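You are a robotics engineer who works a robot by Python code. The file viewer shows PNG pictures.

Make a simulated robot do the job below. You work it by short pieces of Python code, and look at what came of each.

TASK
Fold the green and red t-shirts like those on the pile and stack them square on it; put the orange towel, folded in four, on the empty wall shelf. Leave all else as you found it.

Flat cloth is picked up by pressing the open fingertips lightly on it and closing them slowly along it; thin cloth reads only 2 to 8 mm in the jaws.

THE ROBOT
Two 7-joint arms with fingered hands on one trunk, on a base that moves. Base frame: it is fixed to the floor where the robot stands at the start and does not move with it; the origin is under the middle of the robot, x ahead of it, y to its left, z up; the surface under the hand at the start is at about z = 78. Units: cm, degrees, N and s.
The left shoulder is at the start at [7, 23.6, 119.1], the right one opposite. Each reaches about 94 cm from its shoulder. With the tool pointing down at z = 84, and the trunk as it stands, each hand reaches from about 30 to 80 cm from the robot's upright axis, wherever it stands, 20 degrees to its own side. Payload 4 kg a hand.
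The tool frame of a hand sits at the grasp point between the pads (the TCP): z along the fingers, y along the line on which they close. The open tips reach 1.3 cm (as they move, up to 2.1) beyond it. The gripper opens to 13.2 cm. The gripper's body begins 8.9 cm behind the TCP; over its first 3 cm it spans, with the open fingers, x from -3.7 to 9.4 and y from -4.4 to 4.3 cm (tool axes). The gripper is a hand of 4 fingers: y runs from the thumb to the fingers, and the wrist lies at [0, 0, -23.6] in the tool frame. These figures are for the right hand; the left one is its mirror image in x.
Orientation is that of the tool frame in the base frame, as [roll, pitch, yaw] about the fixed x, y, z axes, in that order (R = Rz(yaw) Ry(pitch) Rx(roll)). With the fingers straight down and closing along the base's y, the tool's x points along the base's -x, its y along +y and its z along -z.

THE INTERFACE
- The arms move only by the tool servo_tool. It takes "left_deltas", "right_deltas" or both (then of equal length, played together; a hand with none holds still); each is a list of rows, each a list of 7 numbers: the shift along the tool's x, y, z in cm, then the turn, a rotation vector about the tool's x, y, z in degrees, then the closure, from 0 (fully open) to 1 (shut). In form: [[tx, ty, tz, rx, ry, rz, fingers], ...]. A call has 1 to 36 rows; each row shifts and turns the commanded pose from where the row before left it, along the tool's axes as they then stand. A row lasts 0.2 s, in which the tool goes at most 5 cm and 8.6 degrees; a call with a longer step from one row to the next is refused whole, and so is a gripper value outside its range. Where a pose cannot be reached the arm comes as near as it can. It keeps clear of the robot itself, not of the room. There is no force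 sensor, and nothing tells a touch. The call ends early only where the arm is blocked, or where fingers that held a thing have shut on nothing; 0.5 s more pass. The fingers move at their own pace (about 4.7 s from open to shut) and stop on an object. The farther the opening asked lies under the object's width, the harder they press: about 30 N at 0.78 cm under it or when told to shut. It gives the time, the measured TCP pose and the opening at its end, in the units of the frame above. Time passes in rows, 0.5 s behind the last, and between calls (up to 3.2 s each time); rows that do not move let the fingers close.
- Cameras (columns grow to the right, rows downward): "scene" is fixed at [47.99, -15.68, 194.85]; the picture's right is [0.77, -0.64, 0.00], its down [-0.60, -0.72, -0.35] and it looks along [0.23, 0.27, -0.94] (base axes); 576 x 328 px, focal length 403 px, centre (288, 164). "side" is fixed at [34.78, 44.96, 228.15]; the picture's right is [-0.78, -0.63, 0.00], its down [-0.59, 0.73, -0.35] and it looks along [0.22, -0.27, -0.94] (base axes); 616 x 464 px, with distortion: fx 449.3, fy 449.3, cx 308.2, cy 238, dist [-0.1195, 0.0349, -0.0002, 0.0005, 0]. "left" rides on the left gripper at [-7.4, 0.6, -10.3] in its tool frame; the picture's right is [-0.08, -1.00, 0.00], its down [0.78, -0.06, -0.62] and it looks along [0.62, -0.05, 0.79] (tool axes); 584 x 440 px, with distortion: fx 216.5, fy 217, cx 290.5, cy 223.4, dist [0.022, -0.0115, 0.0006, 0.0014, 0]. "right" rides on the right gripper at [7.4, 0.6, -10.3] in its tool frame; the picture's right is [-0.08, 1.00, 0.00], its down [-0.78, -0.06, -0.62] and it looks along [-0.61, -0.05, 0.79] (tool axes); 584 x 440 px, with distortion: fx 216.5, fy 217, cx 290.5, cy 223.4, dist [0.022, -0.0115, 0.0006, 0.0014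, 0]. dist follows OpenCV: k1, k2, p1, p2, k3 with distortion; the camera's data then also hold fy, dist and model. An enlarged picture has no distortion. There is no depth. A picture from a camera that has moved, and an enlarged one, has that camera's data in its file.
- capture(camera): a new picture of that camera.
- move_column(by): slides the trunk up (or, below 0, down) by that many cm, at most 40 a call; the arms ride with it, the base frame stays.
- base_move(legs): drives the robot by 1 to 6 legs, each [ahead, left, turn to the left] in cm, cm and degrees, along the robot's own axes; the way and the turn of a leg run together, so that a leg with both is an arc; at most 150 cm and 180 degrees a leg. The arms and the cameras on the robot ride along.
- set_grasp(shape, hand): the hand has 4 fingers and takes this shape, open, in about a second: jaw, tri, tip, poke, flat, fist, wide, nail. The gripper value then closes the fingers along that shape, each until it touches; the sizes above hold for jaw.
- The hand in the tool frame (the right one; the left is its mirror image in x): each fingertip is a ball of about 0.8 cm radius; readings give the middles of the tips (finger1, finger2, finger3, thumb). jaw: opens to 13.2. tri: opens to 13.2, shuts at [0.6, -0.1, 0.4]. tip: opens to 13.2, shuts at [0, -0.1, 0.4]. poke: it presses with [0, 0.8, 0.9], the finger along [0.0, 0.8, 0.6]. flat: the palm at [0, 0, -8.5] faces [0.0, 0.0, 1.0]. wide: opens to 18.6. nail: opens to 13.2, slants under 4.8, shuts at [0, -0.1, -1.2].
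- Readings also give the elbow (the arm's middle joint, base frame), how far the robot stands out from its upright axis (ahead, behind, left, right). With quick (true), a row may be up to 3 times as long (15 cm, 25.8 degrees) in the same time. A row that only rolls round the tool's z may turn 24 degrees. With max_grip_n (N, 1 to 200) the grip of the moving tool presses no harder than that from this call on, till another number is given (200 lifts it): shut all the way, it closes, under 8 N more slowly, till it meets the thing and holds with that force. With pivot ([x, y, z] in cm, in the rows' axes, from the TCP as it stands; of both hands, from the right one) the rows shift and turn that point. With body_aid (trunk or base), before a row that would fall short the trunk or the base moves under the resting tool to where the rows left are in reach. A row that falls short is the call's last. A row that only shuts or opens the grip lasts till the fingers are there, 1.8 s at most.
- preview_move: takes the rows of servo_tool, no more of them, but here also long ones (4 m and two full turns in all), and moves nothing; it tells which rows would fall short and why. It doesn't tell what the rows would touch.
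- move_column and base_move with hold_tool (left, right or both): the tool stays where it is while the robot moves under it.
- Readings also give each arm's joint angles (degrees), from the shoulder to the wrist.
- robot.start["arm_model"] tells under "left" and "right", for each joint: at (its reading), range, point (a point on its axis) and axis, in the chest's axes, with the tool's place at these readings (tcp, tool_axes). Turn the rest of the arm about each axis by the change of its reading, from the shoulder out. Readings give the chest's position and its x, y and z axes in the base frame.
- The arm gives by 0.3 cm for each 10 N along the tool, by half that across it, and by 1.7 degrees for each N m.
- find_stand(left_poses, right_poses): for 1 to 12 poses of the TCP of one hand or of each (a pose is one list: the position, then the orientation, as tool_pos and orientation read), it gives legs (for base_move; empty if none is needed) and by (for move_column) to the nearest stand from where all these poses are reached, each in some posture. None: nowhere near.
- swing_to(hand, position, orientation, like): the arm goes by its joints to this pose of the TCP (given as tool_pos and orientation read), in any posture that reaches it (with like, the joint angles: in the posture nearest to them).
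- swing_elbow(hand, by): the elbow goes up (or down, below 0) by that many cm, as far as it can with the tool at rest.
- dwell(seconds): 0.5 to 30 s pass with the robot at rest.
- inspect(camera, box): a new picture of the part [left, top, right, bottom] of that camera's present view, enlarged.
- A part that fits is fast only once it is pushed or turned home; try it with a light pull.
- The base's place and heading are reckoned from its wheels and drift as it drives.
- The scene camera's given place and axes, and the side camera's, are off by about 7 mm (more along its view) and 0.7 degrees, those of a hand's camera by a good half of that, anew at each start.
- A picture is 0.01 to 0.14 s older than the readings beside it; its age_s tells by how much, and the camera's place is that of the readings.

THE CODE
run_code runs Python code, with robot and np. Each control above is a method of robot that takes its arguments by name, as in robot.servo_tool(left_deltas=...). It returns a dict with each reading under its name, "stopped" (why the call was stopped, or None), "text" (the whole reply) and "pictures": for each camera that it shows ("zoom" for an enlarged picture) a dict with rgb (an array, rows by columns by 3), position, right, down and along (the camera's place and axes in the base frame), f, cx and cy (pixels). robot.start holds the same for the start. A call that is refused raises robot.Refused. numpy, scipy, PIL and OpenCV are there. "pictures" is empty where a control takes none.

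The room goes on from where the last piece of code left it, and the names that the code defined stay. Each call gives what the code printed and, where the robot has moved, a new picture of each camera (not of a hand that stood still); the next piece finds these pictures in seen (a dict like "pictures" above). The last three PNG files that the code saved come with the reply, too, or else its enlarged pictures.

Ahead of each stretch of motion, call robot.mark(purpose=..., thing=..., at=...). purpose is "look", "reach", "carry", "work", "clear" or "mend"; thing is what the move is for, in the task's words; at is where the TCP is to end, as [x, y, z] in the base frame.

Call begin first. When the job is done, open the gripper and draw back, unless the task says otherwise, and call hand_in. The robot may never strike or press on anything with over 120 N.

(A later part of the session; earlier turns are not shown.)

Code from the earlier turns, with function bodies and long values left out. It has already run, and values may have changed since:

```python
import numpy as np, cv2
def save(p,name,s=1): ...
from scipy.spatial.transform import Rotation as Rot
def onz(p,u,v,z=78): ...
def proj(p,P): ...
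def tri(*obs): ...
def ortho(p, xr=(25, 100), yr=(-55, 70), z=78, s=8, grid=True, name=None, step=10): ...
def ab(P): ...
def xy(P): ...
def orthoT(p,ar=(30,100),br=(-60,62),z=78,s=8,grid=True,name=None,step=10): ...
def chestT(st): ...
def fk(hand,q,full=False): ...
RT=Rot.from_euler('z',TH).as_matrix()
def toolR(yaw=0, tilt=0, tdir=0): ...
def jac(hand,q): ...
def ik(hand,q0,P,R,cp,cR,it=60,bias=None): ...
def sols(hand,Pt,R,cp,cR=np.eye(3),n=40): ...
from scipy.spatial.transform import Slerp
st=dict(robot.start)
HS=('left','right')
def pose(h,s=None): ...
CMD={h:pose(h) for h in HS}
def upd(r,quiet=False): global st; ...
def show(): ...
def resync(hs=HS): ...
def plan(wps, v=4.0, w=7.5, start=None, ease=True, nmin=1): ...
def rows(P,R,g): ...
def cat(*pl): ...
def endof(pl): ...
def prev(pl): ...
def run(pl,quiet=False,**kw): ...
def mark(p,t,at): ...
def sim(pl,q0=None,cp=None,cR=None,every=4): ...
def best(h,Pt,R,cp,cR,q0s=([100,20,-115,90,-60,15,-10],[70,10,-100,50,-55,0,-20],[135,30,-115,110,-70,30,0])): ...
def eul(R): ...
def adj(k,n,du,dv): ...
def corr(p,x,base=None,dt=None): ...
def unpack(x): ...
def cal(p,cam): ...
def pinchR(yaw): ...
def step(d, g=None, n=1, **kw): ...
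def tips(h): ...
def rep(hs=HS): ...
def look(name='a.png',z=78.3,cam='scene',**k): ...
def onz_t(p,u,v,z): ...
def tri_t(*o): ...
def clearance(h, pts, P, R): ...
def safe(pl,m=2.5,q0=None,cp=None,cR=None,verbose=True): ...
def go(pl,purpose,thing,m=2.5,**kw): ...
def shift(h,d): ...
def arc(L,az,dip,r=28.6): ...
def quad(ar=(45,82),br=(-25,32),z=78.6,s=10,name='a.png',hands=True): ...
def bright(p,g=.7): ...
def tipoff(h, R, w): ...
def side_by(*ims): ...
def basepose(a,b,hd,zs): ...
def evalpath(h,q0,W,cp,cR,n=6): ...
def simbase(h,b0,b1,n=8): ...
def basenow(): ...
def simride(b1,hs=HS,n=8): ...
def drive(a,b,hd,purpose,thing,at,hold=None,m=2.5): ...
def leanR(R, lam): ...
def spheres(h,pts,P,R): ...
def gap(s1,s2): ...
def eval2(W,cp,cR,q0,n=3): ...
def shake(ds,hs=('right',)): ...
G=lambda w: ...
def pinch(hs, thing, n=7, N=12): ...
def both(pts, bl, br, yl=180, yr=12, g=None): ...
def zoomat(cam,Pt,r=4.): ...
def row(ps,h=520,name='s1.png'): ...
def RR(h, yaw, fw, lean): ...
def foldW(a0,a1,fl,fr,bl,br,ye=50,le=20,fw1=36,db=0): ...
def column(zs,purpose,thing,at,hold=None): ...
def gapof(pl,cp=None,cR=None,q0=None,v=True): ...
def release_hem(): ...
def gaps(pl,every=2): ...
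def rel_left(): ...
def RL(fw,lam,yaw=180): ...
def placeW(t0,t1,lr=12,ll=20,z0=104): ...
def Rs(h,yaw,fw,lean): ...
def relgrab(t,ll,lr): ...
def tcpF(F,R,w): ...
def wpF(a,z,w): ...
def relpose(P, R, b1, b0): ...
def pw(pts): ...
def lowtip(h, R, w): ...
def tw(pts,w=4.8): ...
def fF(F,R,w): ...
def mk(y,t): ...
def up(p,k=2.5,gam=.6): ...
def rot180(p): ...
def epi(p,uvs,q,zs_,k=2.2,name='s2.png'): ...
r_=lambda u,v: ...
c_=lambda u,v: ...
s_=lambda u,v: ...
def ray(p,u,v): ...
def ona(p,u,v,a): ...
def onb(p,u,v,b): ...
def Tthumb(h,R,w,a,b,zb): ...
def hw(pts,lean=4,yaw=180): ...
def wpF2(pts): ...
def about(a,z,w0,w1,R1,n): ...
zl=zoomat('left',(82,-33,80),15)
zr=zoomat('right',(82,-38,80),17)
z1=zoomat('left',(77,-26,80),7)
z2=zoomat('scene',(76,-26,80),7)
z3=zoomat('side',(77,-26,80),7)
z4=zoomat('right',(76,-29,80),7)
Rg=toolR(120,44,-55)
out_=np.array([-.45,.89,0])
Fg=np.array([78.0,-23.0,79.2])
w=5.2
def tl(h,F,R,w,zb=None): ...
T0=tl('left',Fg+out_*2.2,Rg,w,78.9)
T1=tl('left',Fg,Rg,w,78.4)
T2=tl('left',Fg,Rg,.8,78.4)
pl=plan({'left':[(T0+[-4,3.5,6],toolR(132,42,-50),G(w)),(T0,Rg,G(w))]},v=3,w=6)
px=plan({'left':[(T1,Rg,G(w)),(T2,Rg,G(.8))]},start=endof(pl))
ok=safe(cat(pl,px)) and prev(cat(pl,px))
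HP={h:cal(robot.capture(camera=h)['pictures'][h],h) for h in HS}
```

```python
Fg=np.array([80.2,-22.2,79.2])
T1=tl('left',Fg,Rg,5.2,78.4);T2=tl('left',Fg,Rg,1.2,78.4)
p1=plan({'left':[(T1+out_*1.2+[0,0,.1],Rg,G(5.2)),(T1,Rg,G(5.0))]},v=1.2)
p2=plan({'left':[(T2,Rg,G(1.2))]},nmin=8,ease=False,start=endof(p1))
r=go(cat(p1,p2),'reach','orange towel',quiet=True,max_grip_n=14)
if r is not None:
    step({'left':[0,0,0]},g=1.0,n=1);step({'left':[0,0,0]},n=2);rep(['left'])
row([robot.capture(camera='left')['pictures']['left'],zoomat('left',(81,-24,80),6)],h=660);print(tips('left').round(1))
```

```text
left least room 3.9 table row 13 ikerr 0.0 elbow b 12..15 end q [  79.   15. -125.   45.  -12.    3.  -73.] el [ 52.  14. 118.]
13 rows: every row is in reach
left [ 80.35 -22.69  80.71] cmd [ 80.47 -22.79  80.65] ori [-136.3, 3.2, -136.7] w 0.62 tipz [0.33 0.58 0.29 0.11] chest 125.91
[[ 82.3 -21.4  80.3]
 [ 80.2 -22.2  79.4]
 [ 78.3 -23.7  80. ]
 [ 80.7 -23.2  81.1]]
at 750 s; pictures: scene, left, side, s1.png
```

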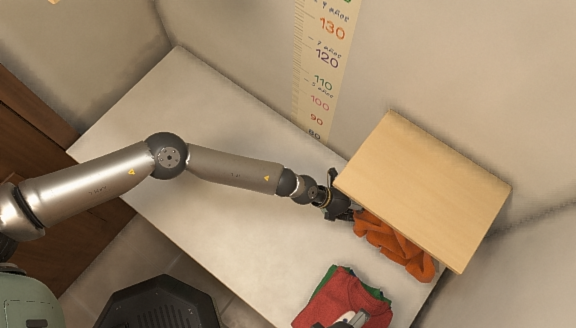

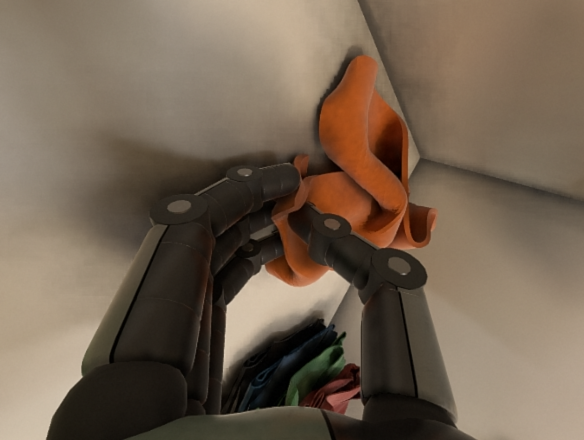

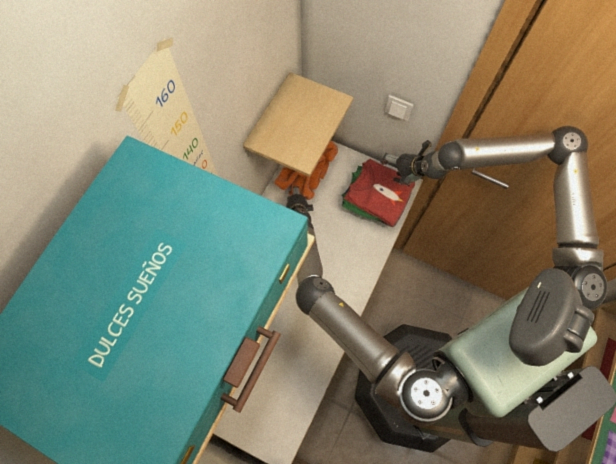

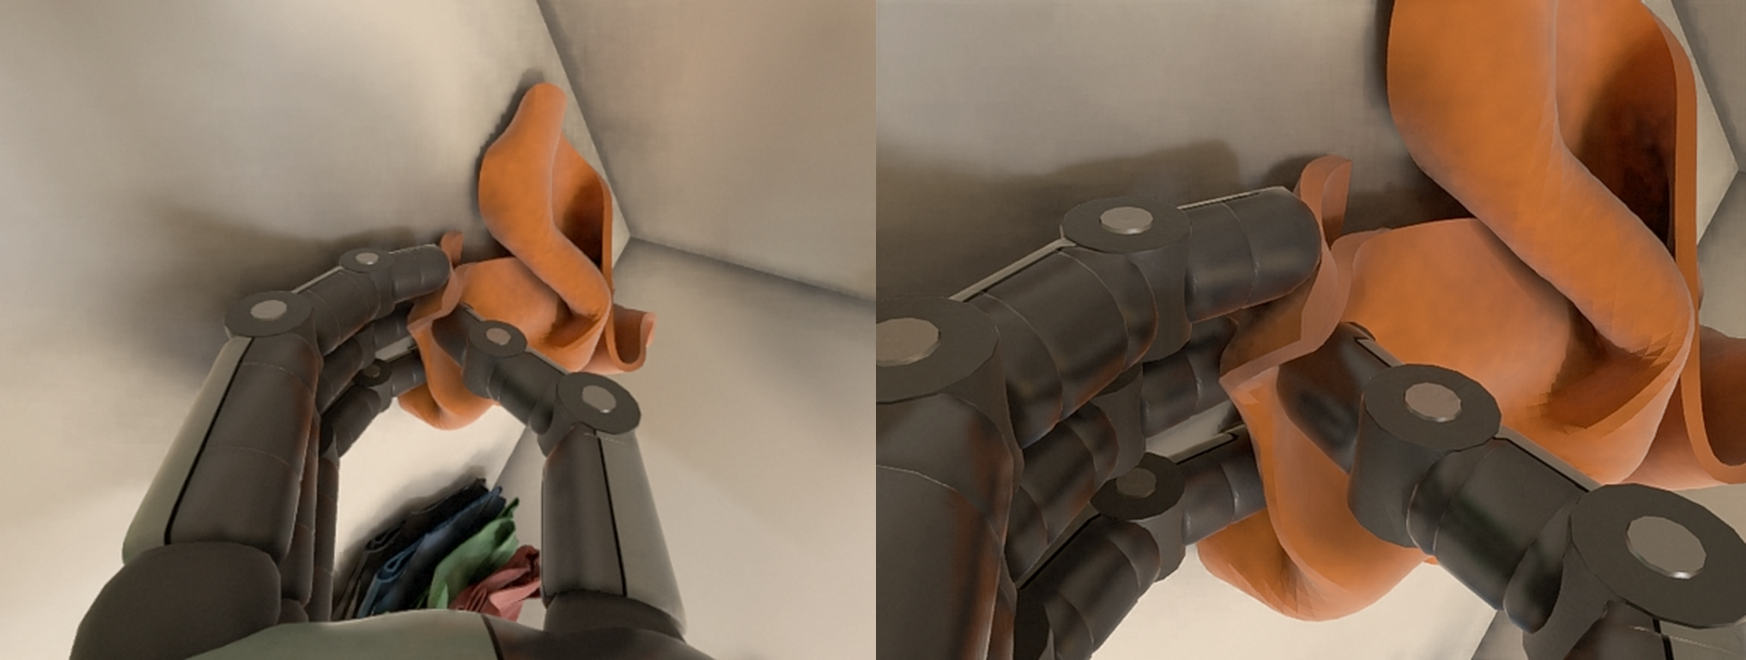

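```python
b0=basenow();b1=(-12,4,0)
Pe,Re=relpose((54,23,134),RL(54,0,180),b1,b0);print(Pe)
pl=plan({'left':[((78.3,-16,87.5),toolR(124,44,-52),1.),((74.5,-7,101),toolR(134,47,-44),1.),((71,-5.5,118),toolR(143,51,-36),1.),(Pe,Re,1.)]},v=3.2,w=6)
r=go(pl,'carry','orange towel')
if r is not None and not r['stopped'] and st['left_grip_width']>.15:
    drive(*b1,'carry','orange towel',(54,23,134));show()
row([zoomat('scene',(54,23,112),26),zoomat('side',(54,23,108),28)],h=600,name='s2.png')
row([robot.capture(camera=h)['pictures'][h] for h in HS],h=660)
```

```text
[ 68.88  -8.39 134.  ]
left least room 3.4 highshelf row 20 ikerr 0.0 elbow b 16..37 end q [ 140.   39. -106.  105.  -73.   -8.  -25.] el [ 47.  32. 147.]
20 rows: every row is in reach
left P [ 68.8   -8.34 134.16] cmd [ 68.88  -8.39 134.  ] z [ 0.69 -0.41 -0.59] y [-0.51  0.3  -0.81] w 0.62 q [ 140.   39. -105.  105.  -74.   -7.  -25.] el [ 47.  33. 148.]
right P [ 51.89 -38.87 101.07] cmd [ 52. -39. 101.] z [ 0.49 -0.23 -0.84] y [-0.87 -0.06 -0.49] w 4.99 q [ 111.   35. -115.  103.  -58.  -16.  -54.] el [ 12. -45. 135.]
t 754.6 chest [1.01, 8.91, 125.92] base [0.53, 9.4, -18.9] out [71.0, 29.0, 50.0, 49.0]
left riding: room 3.7 highshelf tcp [ 53.4  22.7 134.6]
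right riding: room 4.8 rightwall tcp [ 54.5 -12.1 101.6]
base [-11.63   3.69   0.4  125.92]
left P [ 53.79  22.54 134.21] cmd [ 53.79  22.54 134.21] z [ 0.81 -0.   -0.59] y [-0.59  0.   -0.81] w 0.62 q [ 140.   39. -105.  105.  -74.   -7.  -25.] el [ 14.  47. 148.]
right P [ 54.8  -12.37 101.17] cmd [ 54.8  -12.37 101.17] z [ 0.55  0.05 -0.84] y [-0.71 -0.49 -0.49] w 4.99 q [ 111.   35. -115.  103.  -58.  -16.  -54.] el [ 24. -37. 135.]
t 757.1 chest [-12.02, 1.07, 125.92] base [-12.14, 1.21, 12.3] out [71.0, 29.0, 50.0, 49.0]
at 759 s; pictures: scene, right, left, side, s2.png, s1.png
```

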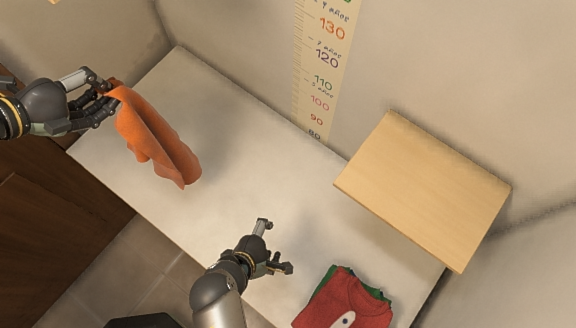

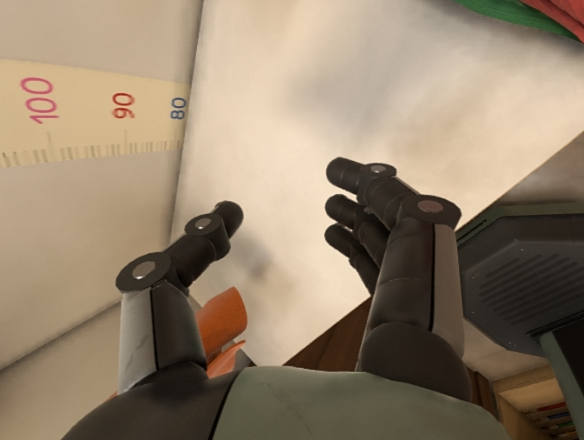

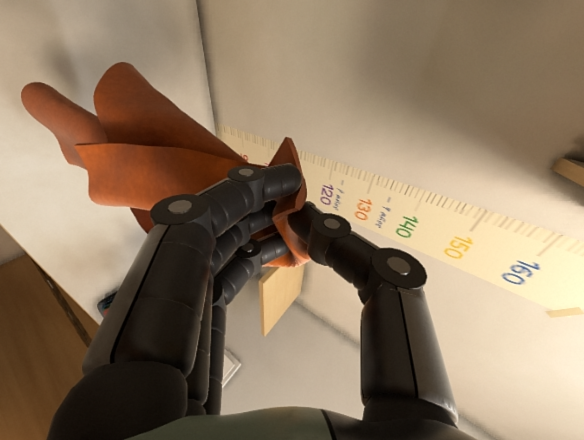

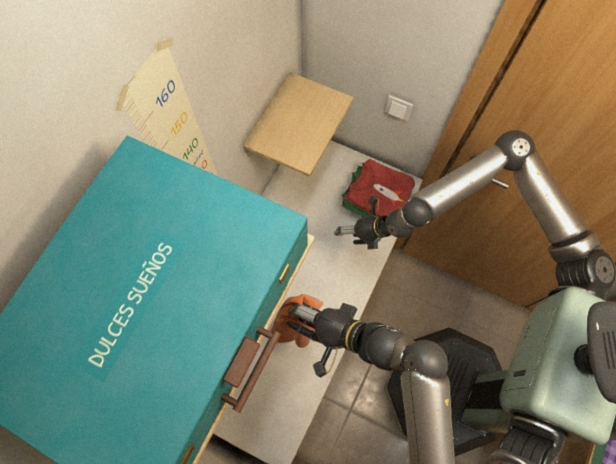

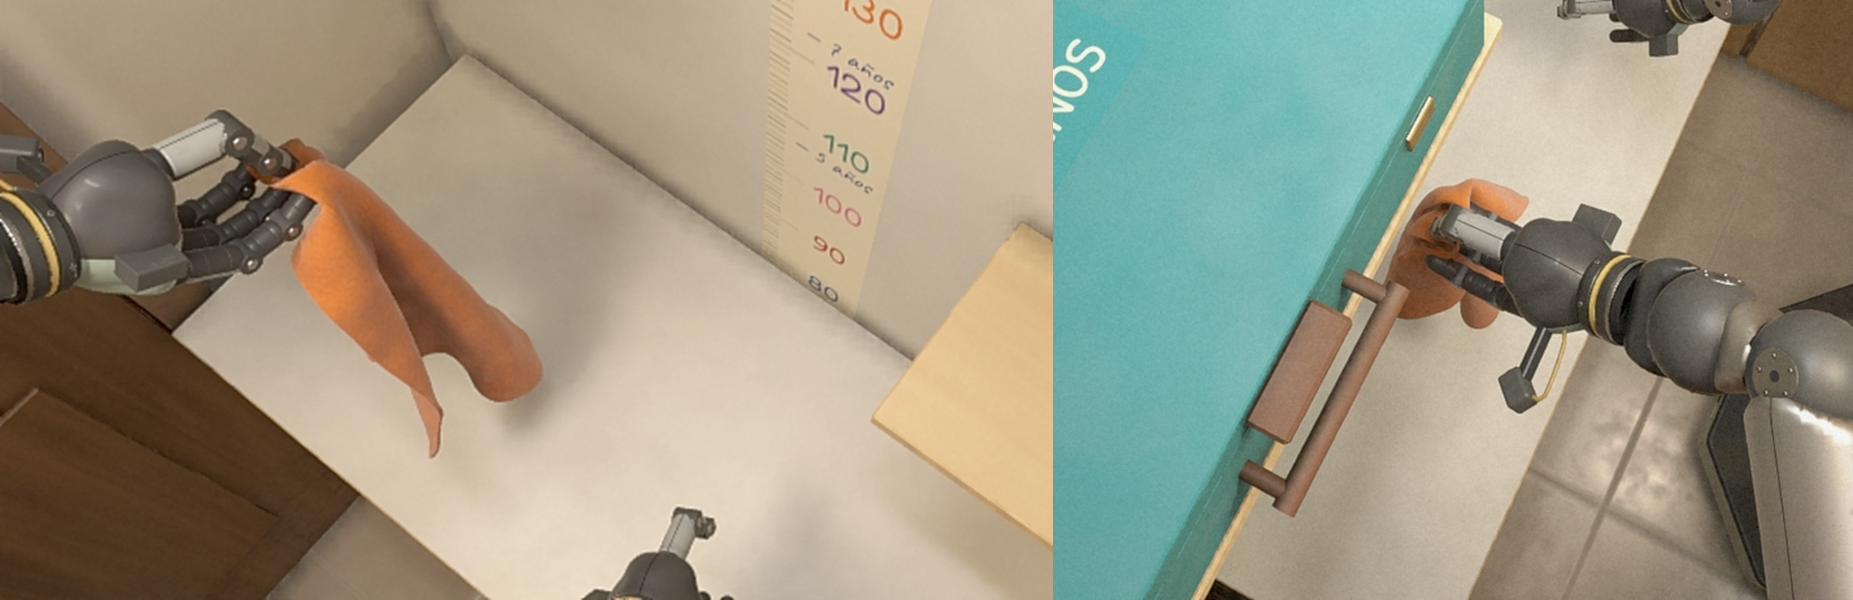

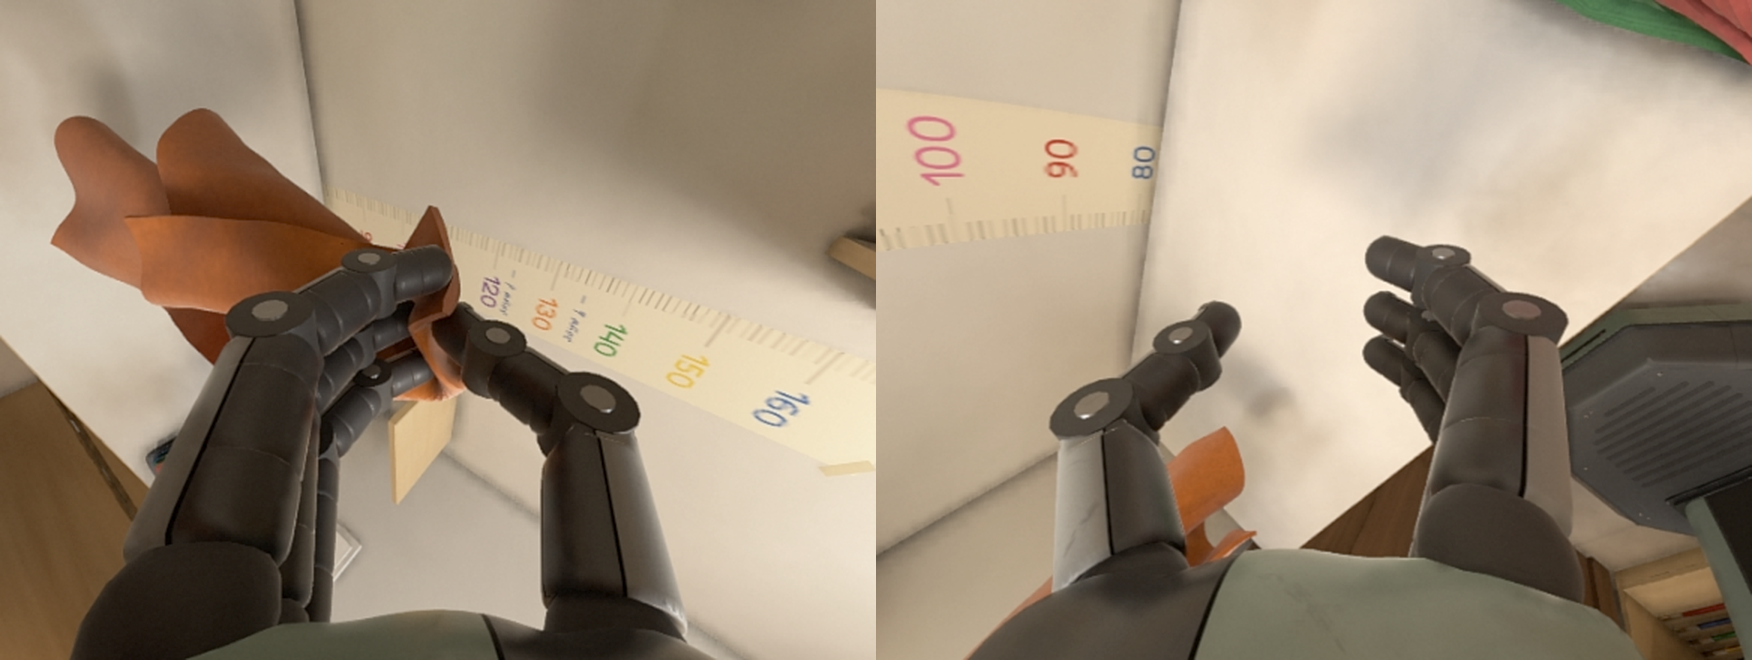

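```python
zc=zoomat('scene',(54,21,108),17);zsd=zoomat('side',(54,21,105),12);zl=zoomat('left',(54,22,103),16);zr=zoomat('right',(54,20,95),14)
save(up(zc,2),'s1.png');row([zsd,zr],h=660,name='s2.png');save(up(zl,2),'s3.png')
print([p['rgb'].shape for p in (zc,zsd,zl,zr)])
```

```text
[(328, 576, 3), (462, 616, 3), (443, 584, 3), (443, 584, 3)]
at 763 s; pictures: s1.png, s2.png, s3.png
```

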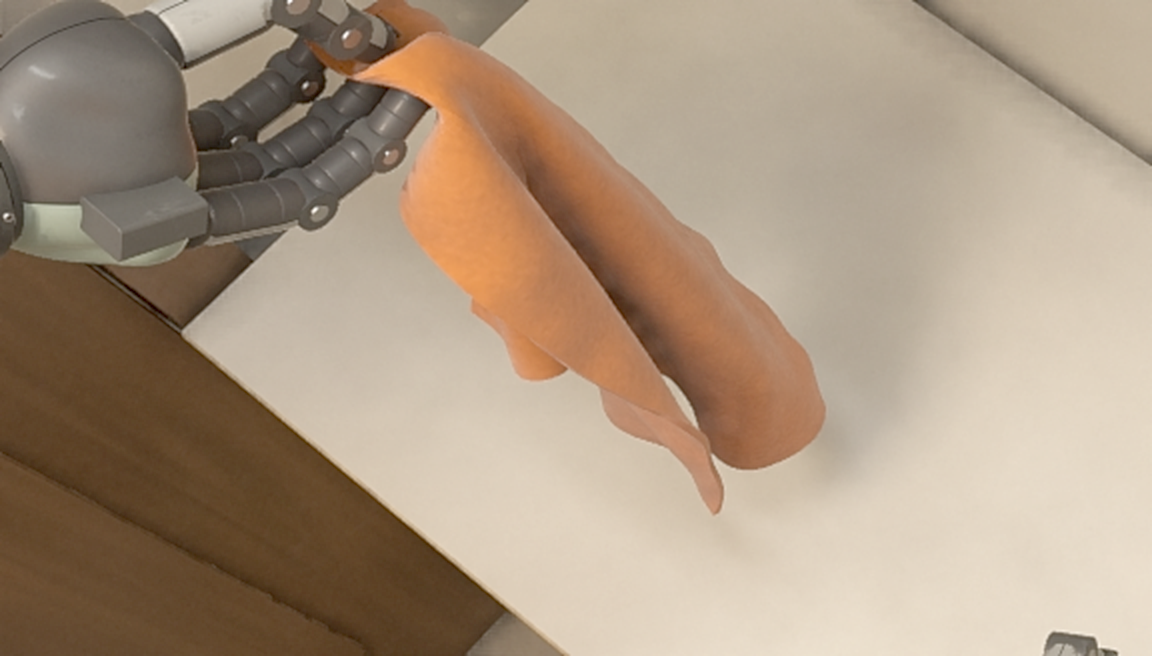

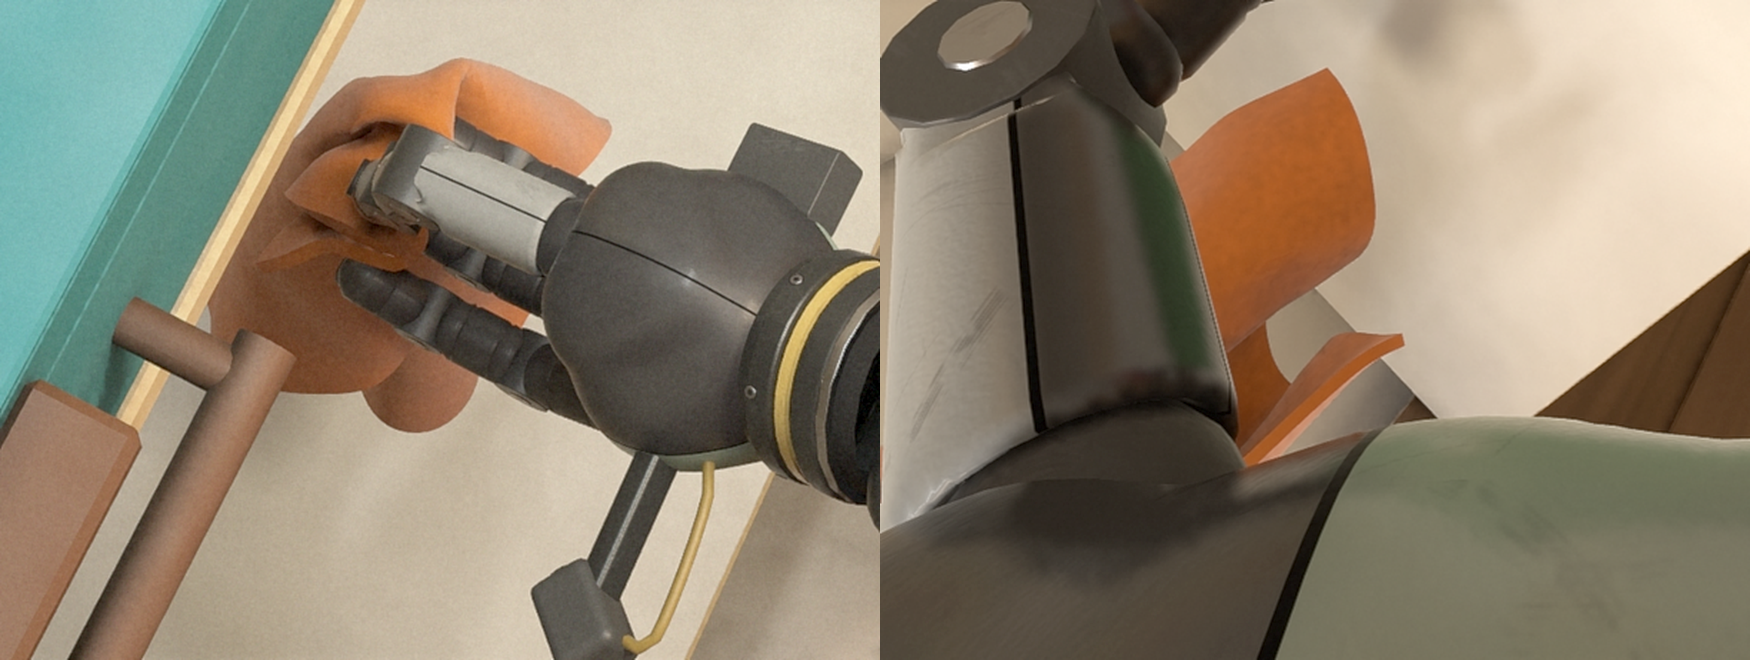

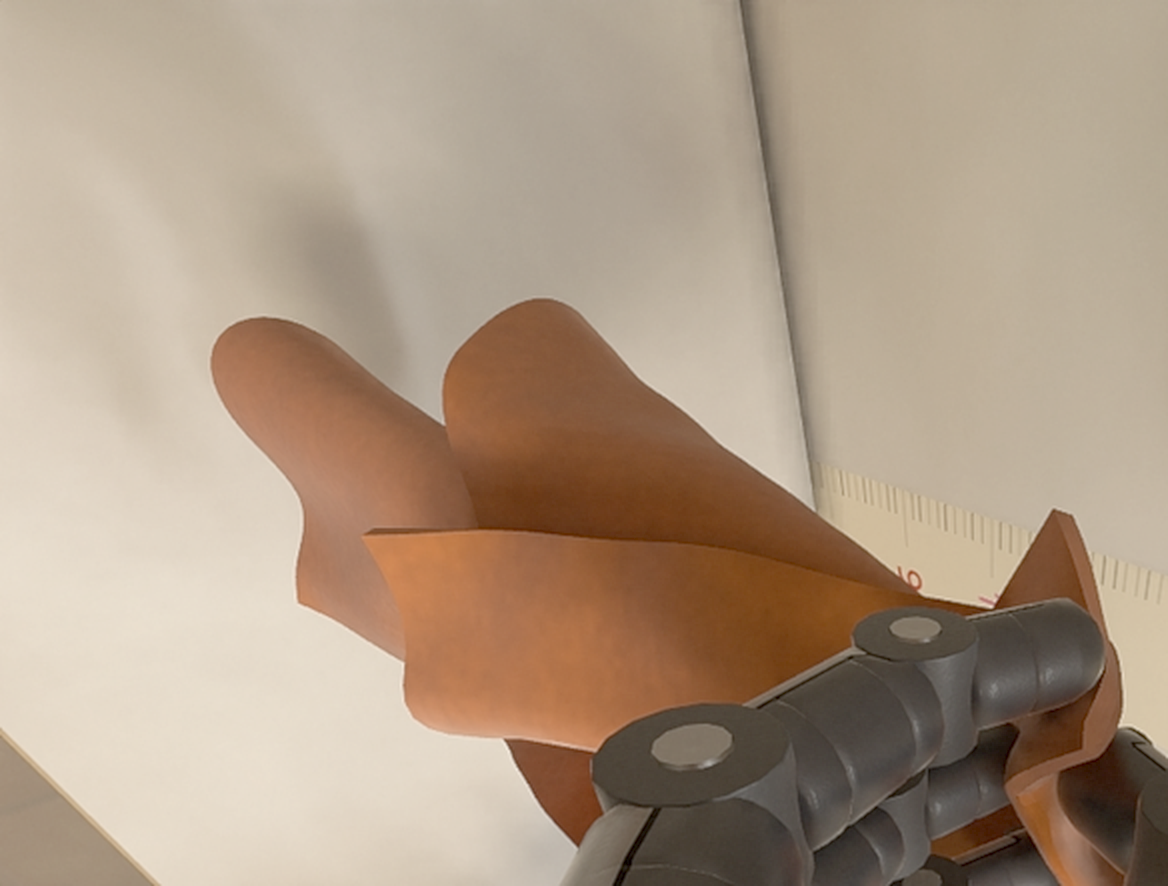

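```python
kr=660/443;ks_=660/462
print('A',tri_t((zc,716/2,514/2),(zr,523/kr,340/kr)),tri_t((zc,716/2,514/2),(zl,298/2,603/2)),tri_t((zr,523/kr,340/kr),(zl,298/2,603/2)))
print('B',tri_t((zc,472/2,305/2),(zl,365/2,535/2)))
print('C1',tri_t((zsd,258/ks_,266/ks_),(zl,1060/2,510/2)))
print('side pt',tri_t((zsd,611/ks_,126/ks_),(zc,402/2,205/2)),tri_t((zsd,611/ks_,126/ks_),(zc,716/2,514/2)))
for z in (80,82,84,86,88,90):
    X=onz_t(zr,447/kr,68/kr,z);print(z,X.round(1),(proj(zc,xy(X))*2).round(0),(proj(zl,xy(X))*2).round(0))
print(pose('left')[0])
```

```text
A (array([51.64, 13.2 , 95.92]), [0.46, 0.46]) (array([51.78, 13.89, 94.16]), [0.47, 0.47]) (array([51.16, 14.31, 95.34]), [0.01, 0.01])
B (array([ 50.83,  22.38, 114.68]), [0.19, 0.19])
C1 (array([ 57.47,  25.4 , 131.19]), [0.13, 0.13])
side pt (array([ 50.33,  17.02, 132.46]), [0.41, 0.41]) (array([ 51.81,  10.79, 102.22]), [0.23, 0.23])
80 [65.4 29.3 80. ] [731. 300.] [374. 168.]
82 [64.5 26.1 82. ] [750. 323.] [400. 245.]
84 [63.7 23.  84. ] [770. 348.] [425. 321.]
86 [62.8 19.8 86. ] [791. 374.] [450. 395.]
88 [61.9 16.7 88. ] [812. 401.] [473. 467.]
90 [61.1 13.5 90. ] [835. 430.] [497. 537.]
[ 53.79  22.54 134.21]
at 763 s; pictures: none, as the robot has not moved
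```

```python
A_=np.array([51.2,14.2,95.3])
for y,t,d in ((150,70,60),(160,68,68),(145,72,55)):
    Rf=toolR(y,t,d);zf=(RT.T@Rf)[:,2];Tf=A_+[0,1.6,2.0]
    pl=plan({'right':[(Tf-5.5*zf,Rf,G(4)),(Tf,Rf,G(3.5))]},v=2.5);print(y,t,d);safe(pl);prev(pl)
Rf=toolR(155,70,64);zf=(RT.T@Rf)[:,2]
pl=plan({'right':[((50,0,100),toolR(185,52,50),G(4.4)),(Tf-5.5*zf,Rf,G(4))]},v=2.8)
r=go(pl,'reach','orange towel',m=4)
zr=zoomat('right',A_+[0,1,1],8);zc=zoomat('scene',A_+[0,0,1],7);zl=zoomat('left',A_+[0,0,1],7)
row([zr,zc],h=600);row([zl,zoomat('side',A_,7)],h=600,name='s2.png')
```

```text
150 70 60
right least room 7.6 rightwall row 9 ikerr 0.0 elbow b -42..-35 end q [ 71.  30. -97.  95.  -3. -10. -15.] el [ 25. -35. 115.]
16 rows: every row is in reach
160 68 68
right least room 8.3 rightwall row 8 ikerr 0.0 elbow b -41..-34 end q [ 73.  29. -95.  91. -10.   1. -19.] el [ 26. -34. 116.]
15 rows: every row is in reach
145 72 55
right least room 7.2 rightwall row 8 ikerr 0.0 elbow b -42..-35 end q [ 70.  29. -98.  98.   2. -17. -16.] el [ 25. -35. 114.]
16 rows: every row is in reach
right least room 6.1 rightwall row 7 ikerr 0.0 elbow b -43..-38 end q [ 74.  38. -97. 102.  -5.  -4. -16.] el [ 23. -39. 117.]
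14 rows: every row is in reach
left P [ 53.93  22.52 134.14] cmd [ 53.79  22.54 134.21] z [ 0.81 -0.   -0.59] y [-0.59  0.   -0.81] w 0.62 q [ 140.   39. -105.  105.  -74.   -7.  -25.] el [ 14.  47. 148.]
right P [49.02 11.21 99.1 ] cmd [48.93 11.15 99.18] z [ 0.41  0.85 -0.34] y [-0.9   0.43 -0.01] w 4.07 q [ 74.  39. -97. 103.  -5.  -4. -16.] el [ 23. -39. 117.]
t 769.3 chest [-11.94, 1.06, 125.89] base [-12.14, 1.2, 12.3] out [68.0, 29.0, 50.0, 50.0]
at 769 s; pictures: scene, right, side, s1.png, s2.png
```

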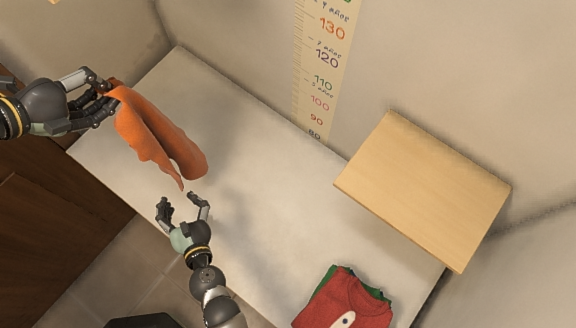

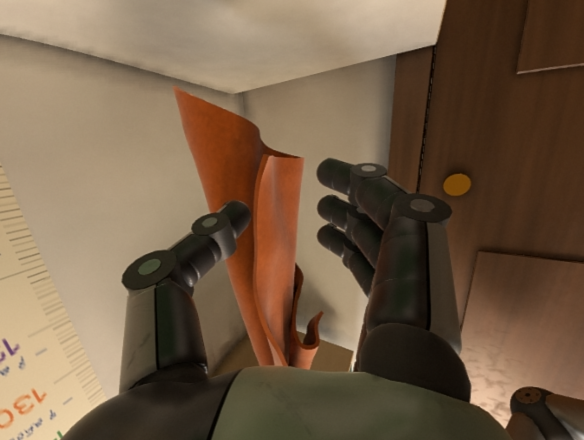

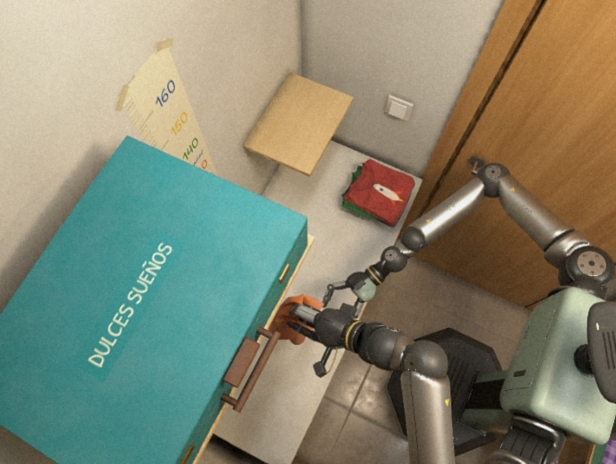

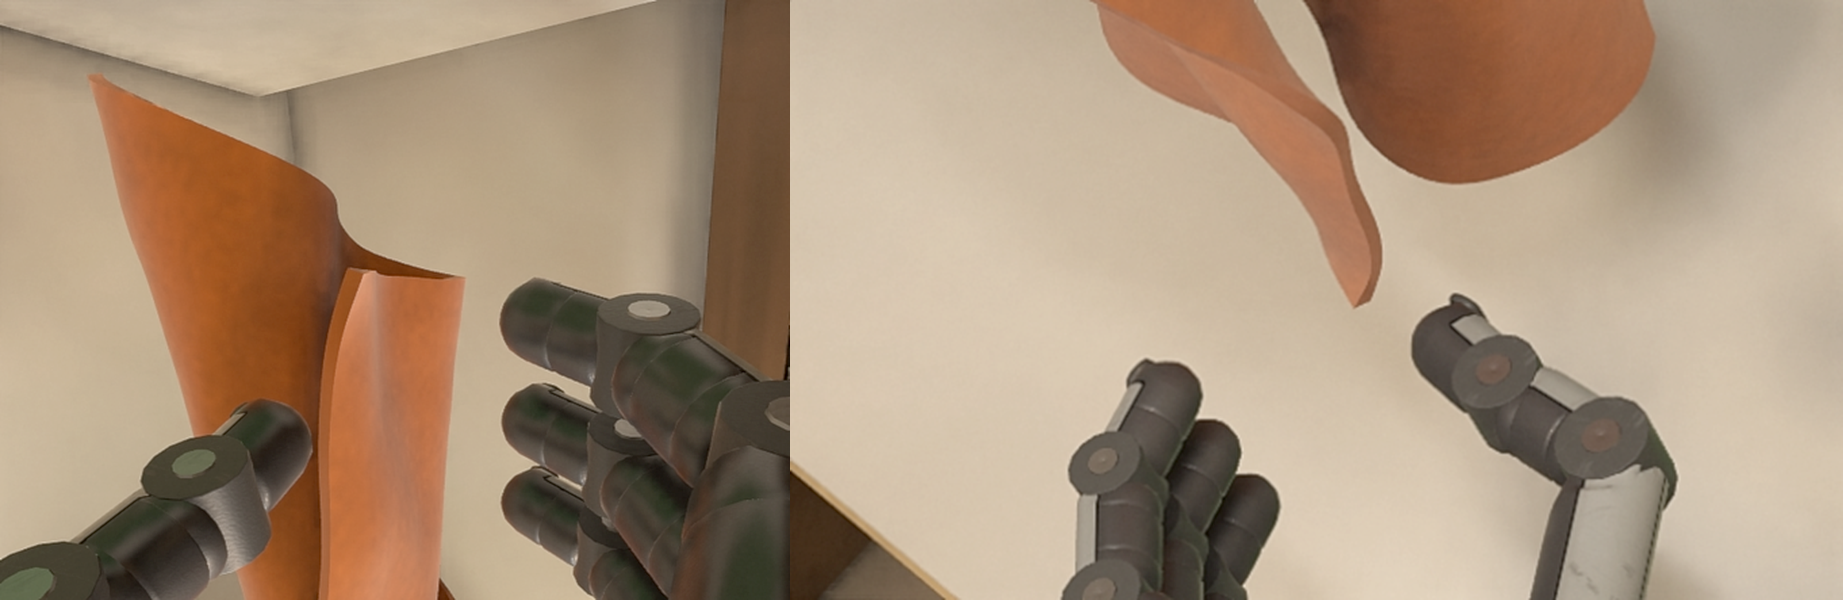

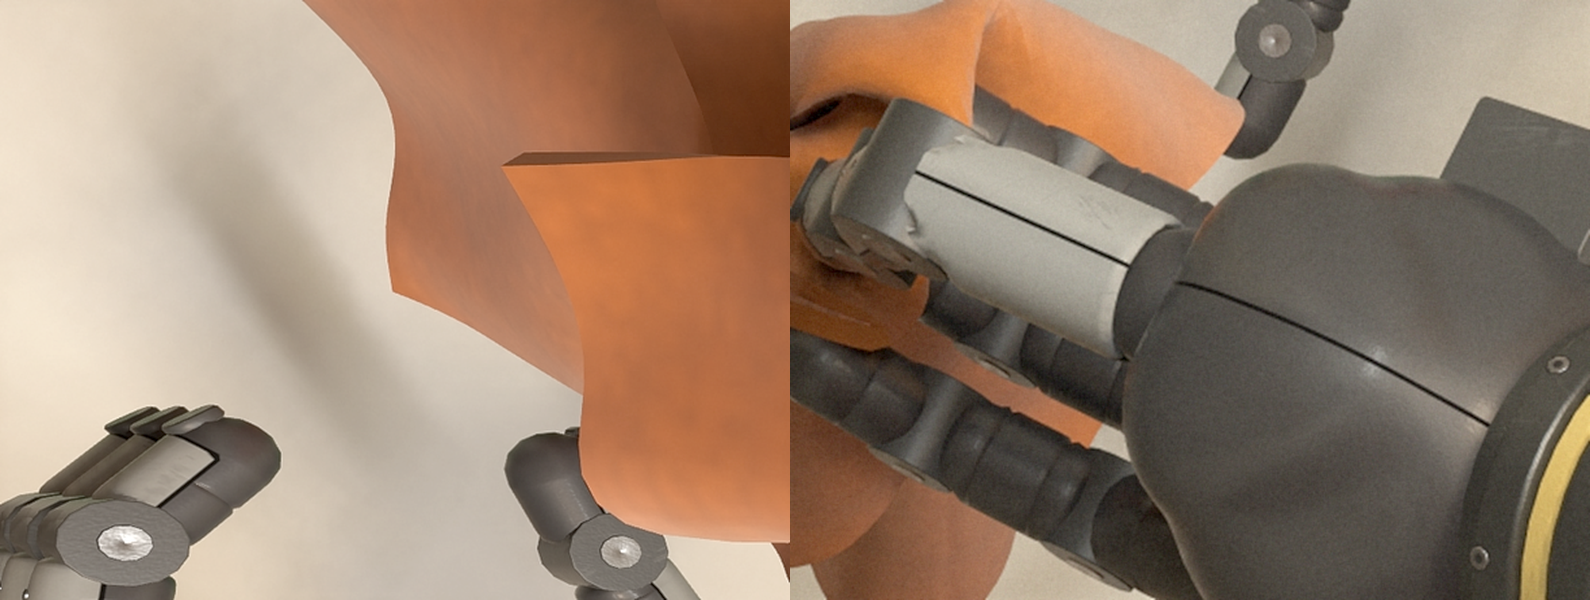

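```python
kr=600/443;kc=600/328
P,R=pose('right');M=RT.T@R
for n,obs in (('A r+scene',((zr,355/kr,270/kr),(zc,570/kc,304/kc))),('A r+left',((zr,355/kr,270/kr),(zl,393/kr,291/kr))),('A scene+left',((zc,570/kc,304/kc),(zl,393/kr,291/kr))),
              ('thumb scene+left',((zc,660/kc,345/kc),(zl,543/kr,468/kr))),('thumb r+scene',((zr,272/kr,438/kr),(zc,660/kc,345/kc))),('thumb r+left',((zr,272/kr,438/kr),(zl,543/kr,468/kr)))):
    X,e=tri_t(*obs);print(n,X.round(2),e,(M.T@(X-P)).round(2))
print(tips('right').round(2),st['right_fingertips'])
```

```text
A r+scene [51.77 13.95 95.48] [0.12, 0.12] [ 2.16 -1.25  4.69]
A r+left [51.45 14.12 95.42] [0.26, 0.26] [ 2.21 -0.89  4.72]
A scene+left [51.62 14.1  94.87] [0.3, 0.3] [ 2.71 -1.05  4.95]
thumb scene+left [51.9  10.48 98.3 ] [0.29, 0.29] [ 0.58 -2.9   0.84]
thumb r+scene [52.02 10.41 98.85] [0.15, 0.15] [ 0.07 -3.06  0.64]
thumb r+left [51.68 10.51 98.75] [0.2, 0.2] [ 0.18 -2.7   0.62]
[[ 46.26  12.21  96.73]
 [ 46.66  12.91  98.88]
 [ 47.04  13.59 101.06]
 [ 51.95  10.22  99.03]] [[2.3, 2.94, 0.52], [0.0, 2.86, 0.54], [-2.31, 2.79, 0.53], [-0.03, -3.07, 0.39]]
at 769 s; pictures: none, as the robot has not moved
```

```python
Tf=np.array([51.5,15.4,97.5])
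pl=plan({'right':[(Tf-2.5*zf+[.2,0,0],Rf,G(3.6)),(Tf,Rf,G(2.8))]},v=1.5)
r=go(pl,'reach','orange towel',m=4,quiet=True)
pinch({'right':np.array([0,0,0.])},'orange towel',n=5,N=14)
row([zoomat('right',Tf,6),zoomat('scene',Tf,6)],h=600)
```

```text
right least room 9.0 lever row 1 ikerr 0.0 elbow b -39..-35 end q [ 73.  30. -97.  93.  -5.  -4. -17.] el [ 25. -35. 116.]
5 rows: every row is in reach
right [51.64 15.45 97.41] cmd [51.5 15.4 97.5] ori [-177.6, 70.0, -101.6] w 0.28 tipz [0.28 0.47 0.3  0.16] chest 125.89
at 776 s; pictures: scene, right, side, s1.png
```

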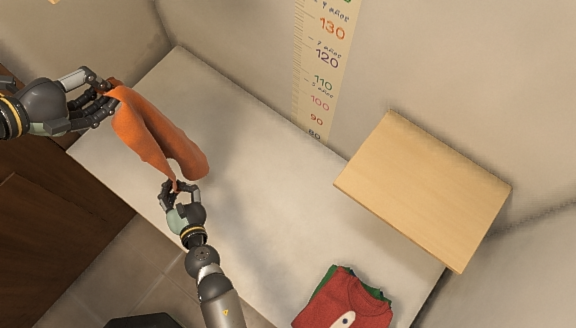

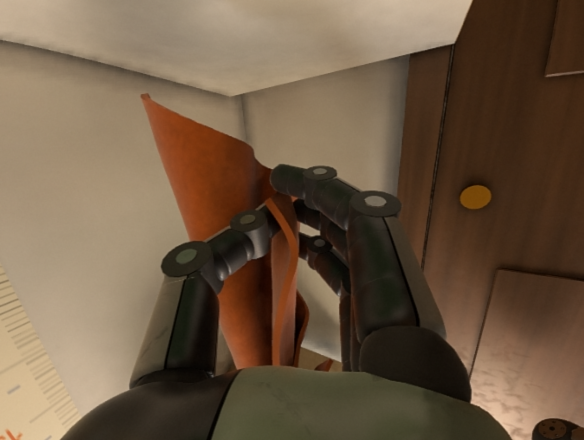

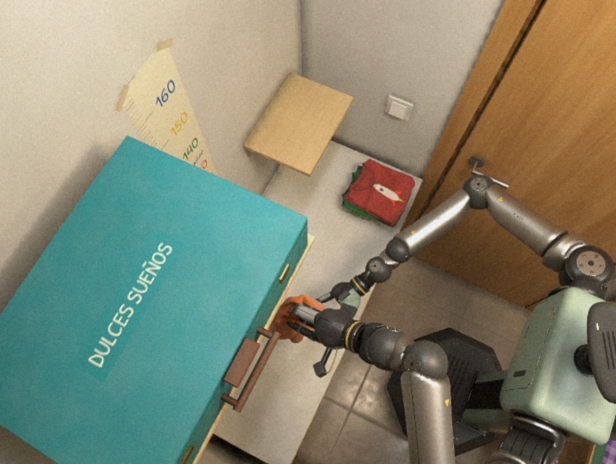

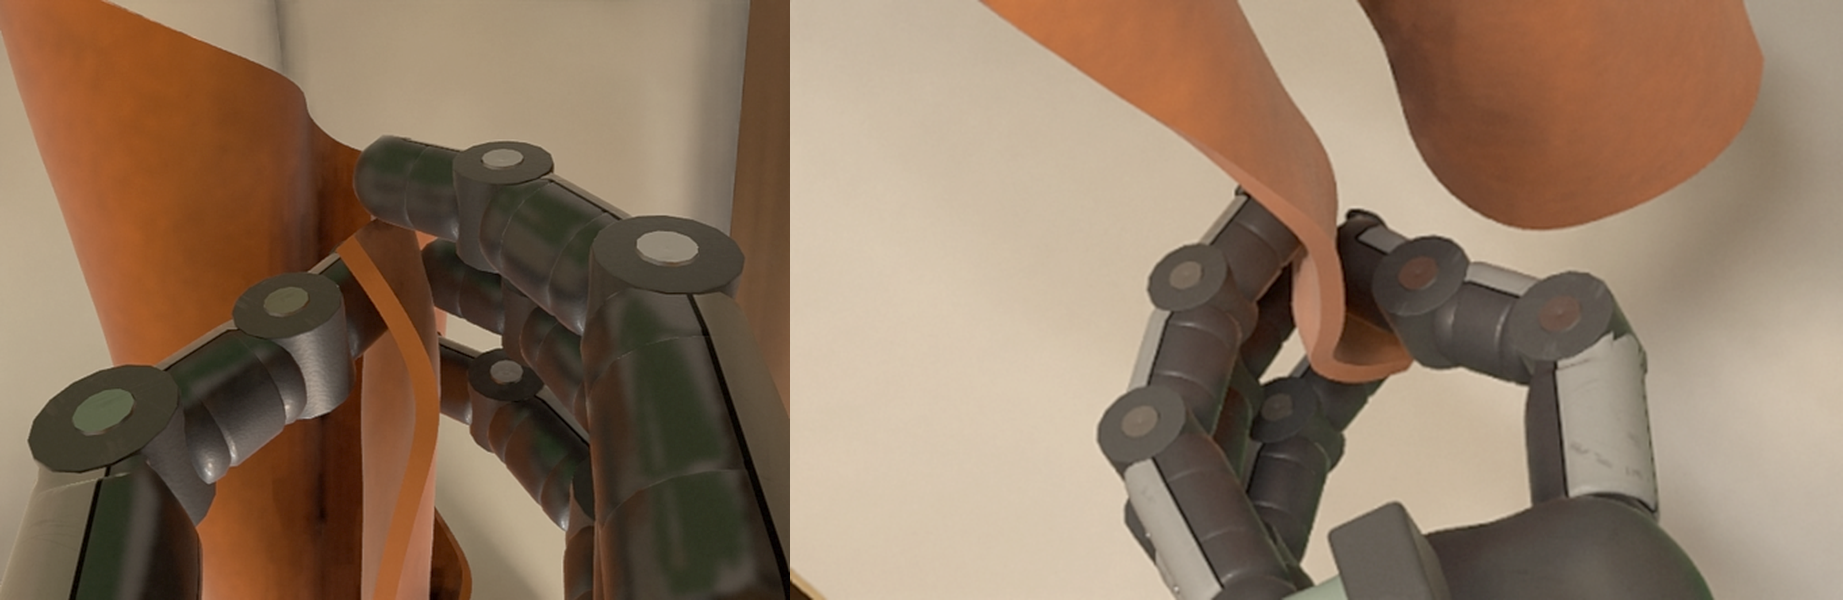

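```python
PL,RL0=CMD['left'];PR,RR0=CMD['right']
c0=(PL+PR)/2;d0=PL-PR;th0=np.arctan2(d0[2],d0[1]);c1=np.array([52.5,4.5,117.5]);th1=np.radians(-72)
RLe=toolR(205,70,-64);RRe=RL(52,8,180)
sl=Slerp([0,.45,1],Rot.from_matrix([RL0,RL(48,12,184),RLe]));sr=Slerp([0,.55,1],Rot.from_matrix([RR0,RL(48,-12,176),RRe]))
W={'left':[],'right':[]}
for t in np.linspace(0,1,11)[1:]:
    th=th0+(th1-th0)*t;d=np.array([d0[0]/37.5*(1-t)-.06*t,np.cos(th),np.sin(th)]);d/=np.linalg.norm(d)
    L=36.8-3*np.sin(np.pi*t)-1.0*t;c=c0*(1-t)+c1*t
    W['left'].append((c+d*L/2,sl(t).as_matrix(),1.));W['right'].append((c-d*L/2,sr(t).as_matrix(),1.))
pl=plan(W,v=3.4,w=7)
Pe=W['left'][-1][0];ze=(RT.T@RLe)[:,2]
p2=plan({'left':[(Pe+[0,-.5,-.5],RLe,G(3))],'right':[(None,None,1.)]},nmin=6,ease=False,start=endof(pl))
p3=plan({'left':[(Pe-6*ze+[0,0,-2],RLe,G(4.2))],'right':[(None,None,1.)]},v=1.8,start=endof(p2))
p=cat(pl,p2,p3);gapof(p);print(Pe,W['right'][-1][0])
r=go(p,'work','orange towel',m=3)
row([zoomat('scene',(54,4,110),22),zoomat('side',(54,4,105),20)],h=600,name='s2.png')
row([robot.capture(camera=h)['pictures'][h] for h in HS],h=660)
```

```text
gap between arms 27.8 row 9
[ 51.43  10.02 100.51] [ 53.57  -1.02 134.49]
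left least room -0.9 leftwall row 12 ikerr 0.0 elbow b 47..57 end q [  86.   62. -111.  105.   -0.   18.  -17.] el [ 14.  56. 123.]
right least room 7.3 rightwall row 6 ikerr 0.0 elbow b -42..-23 end q [ 138.   10. -102.   88.  -84.   -5.  -15.] el [ 19. -23. 151.]
29 rows: every row is in reach
NOT RUN
at 776 s; pictures: scene, side, s2.png, s1.png
```

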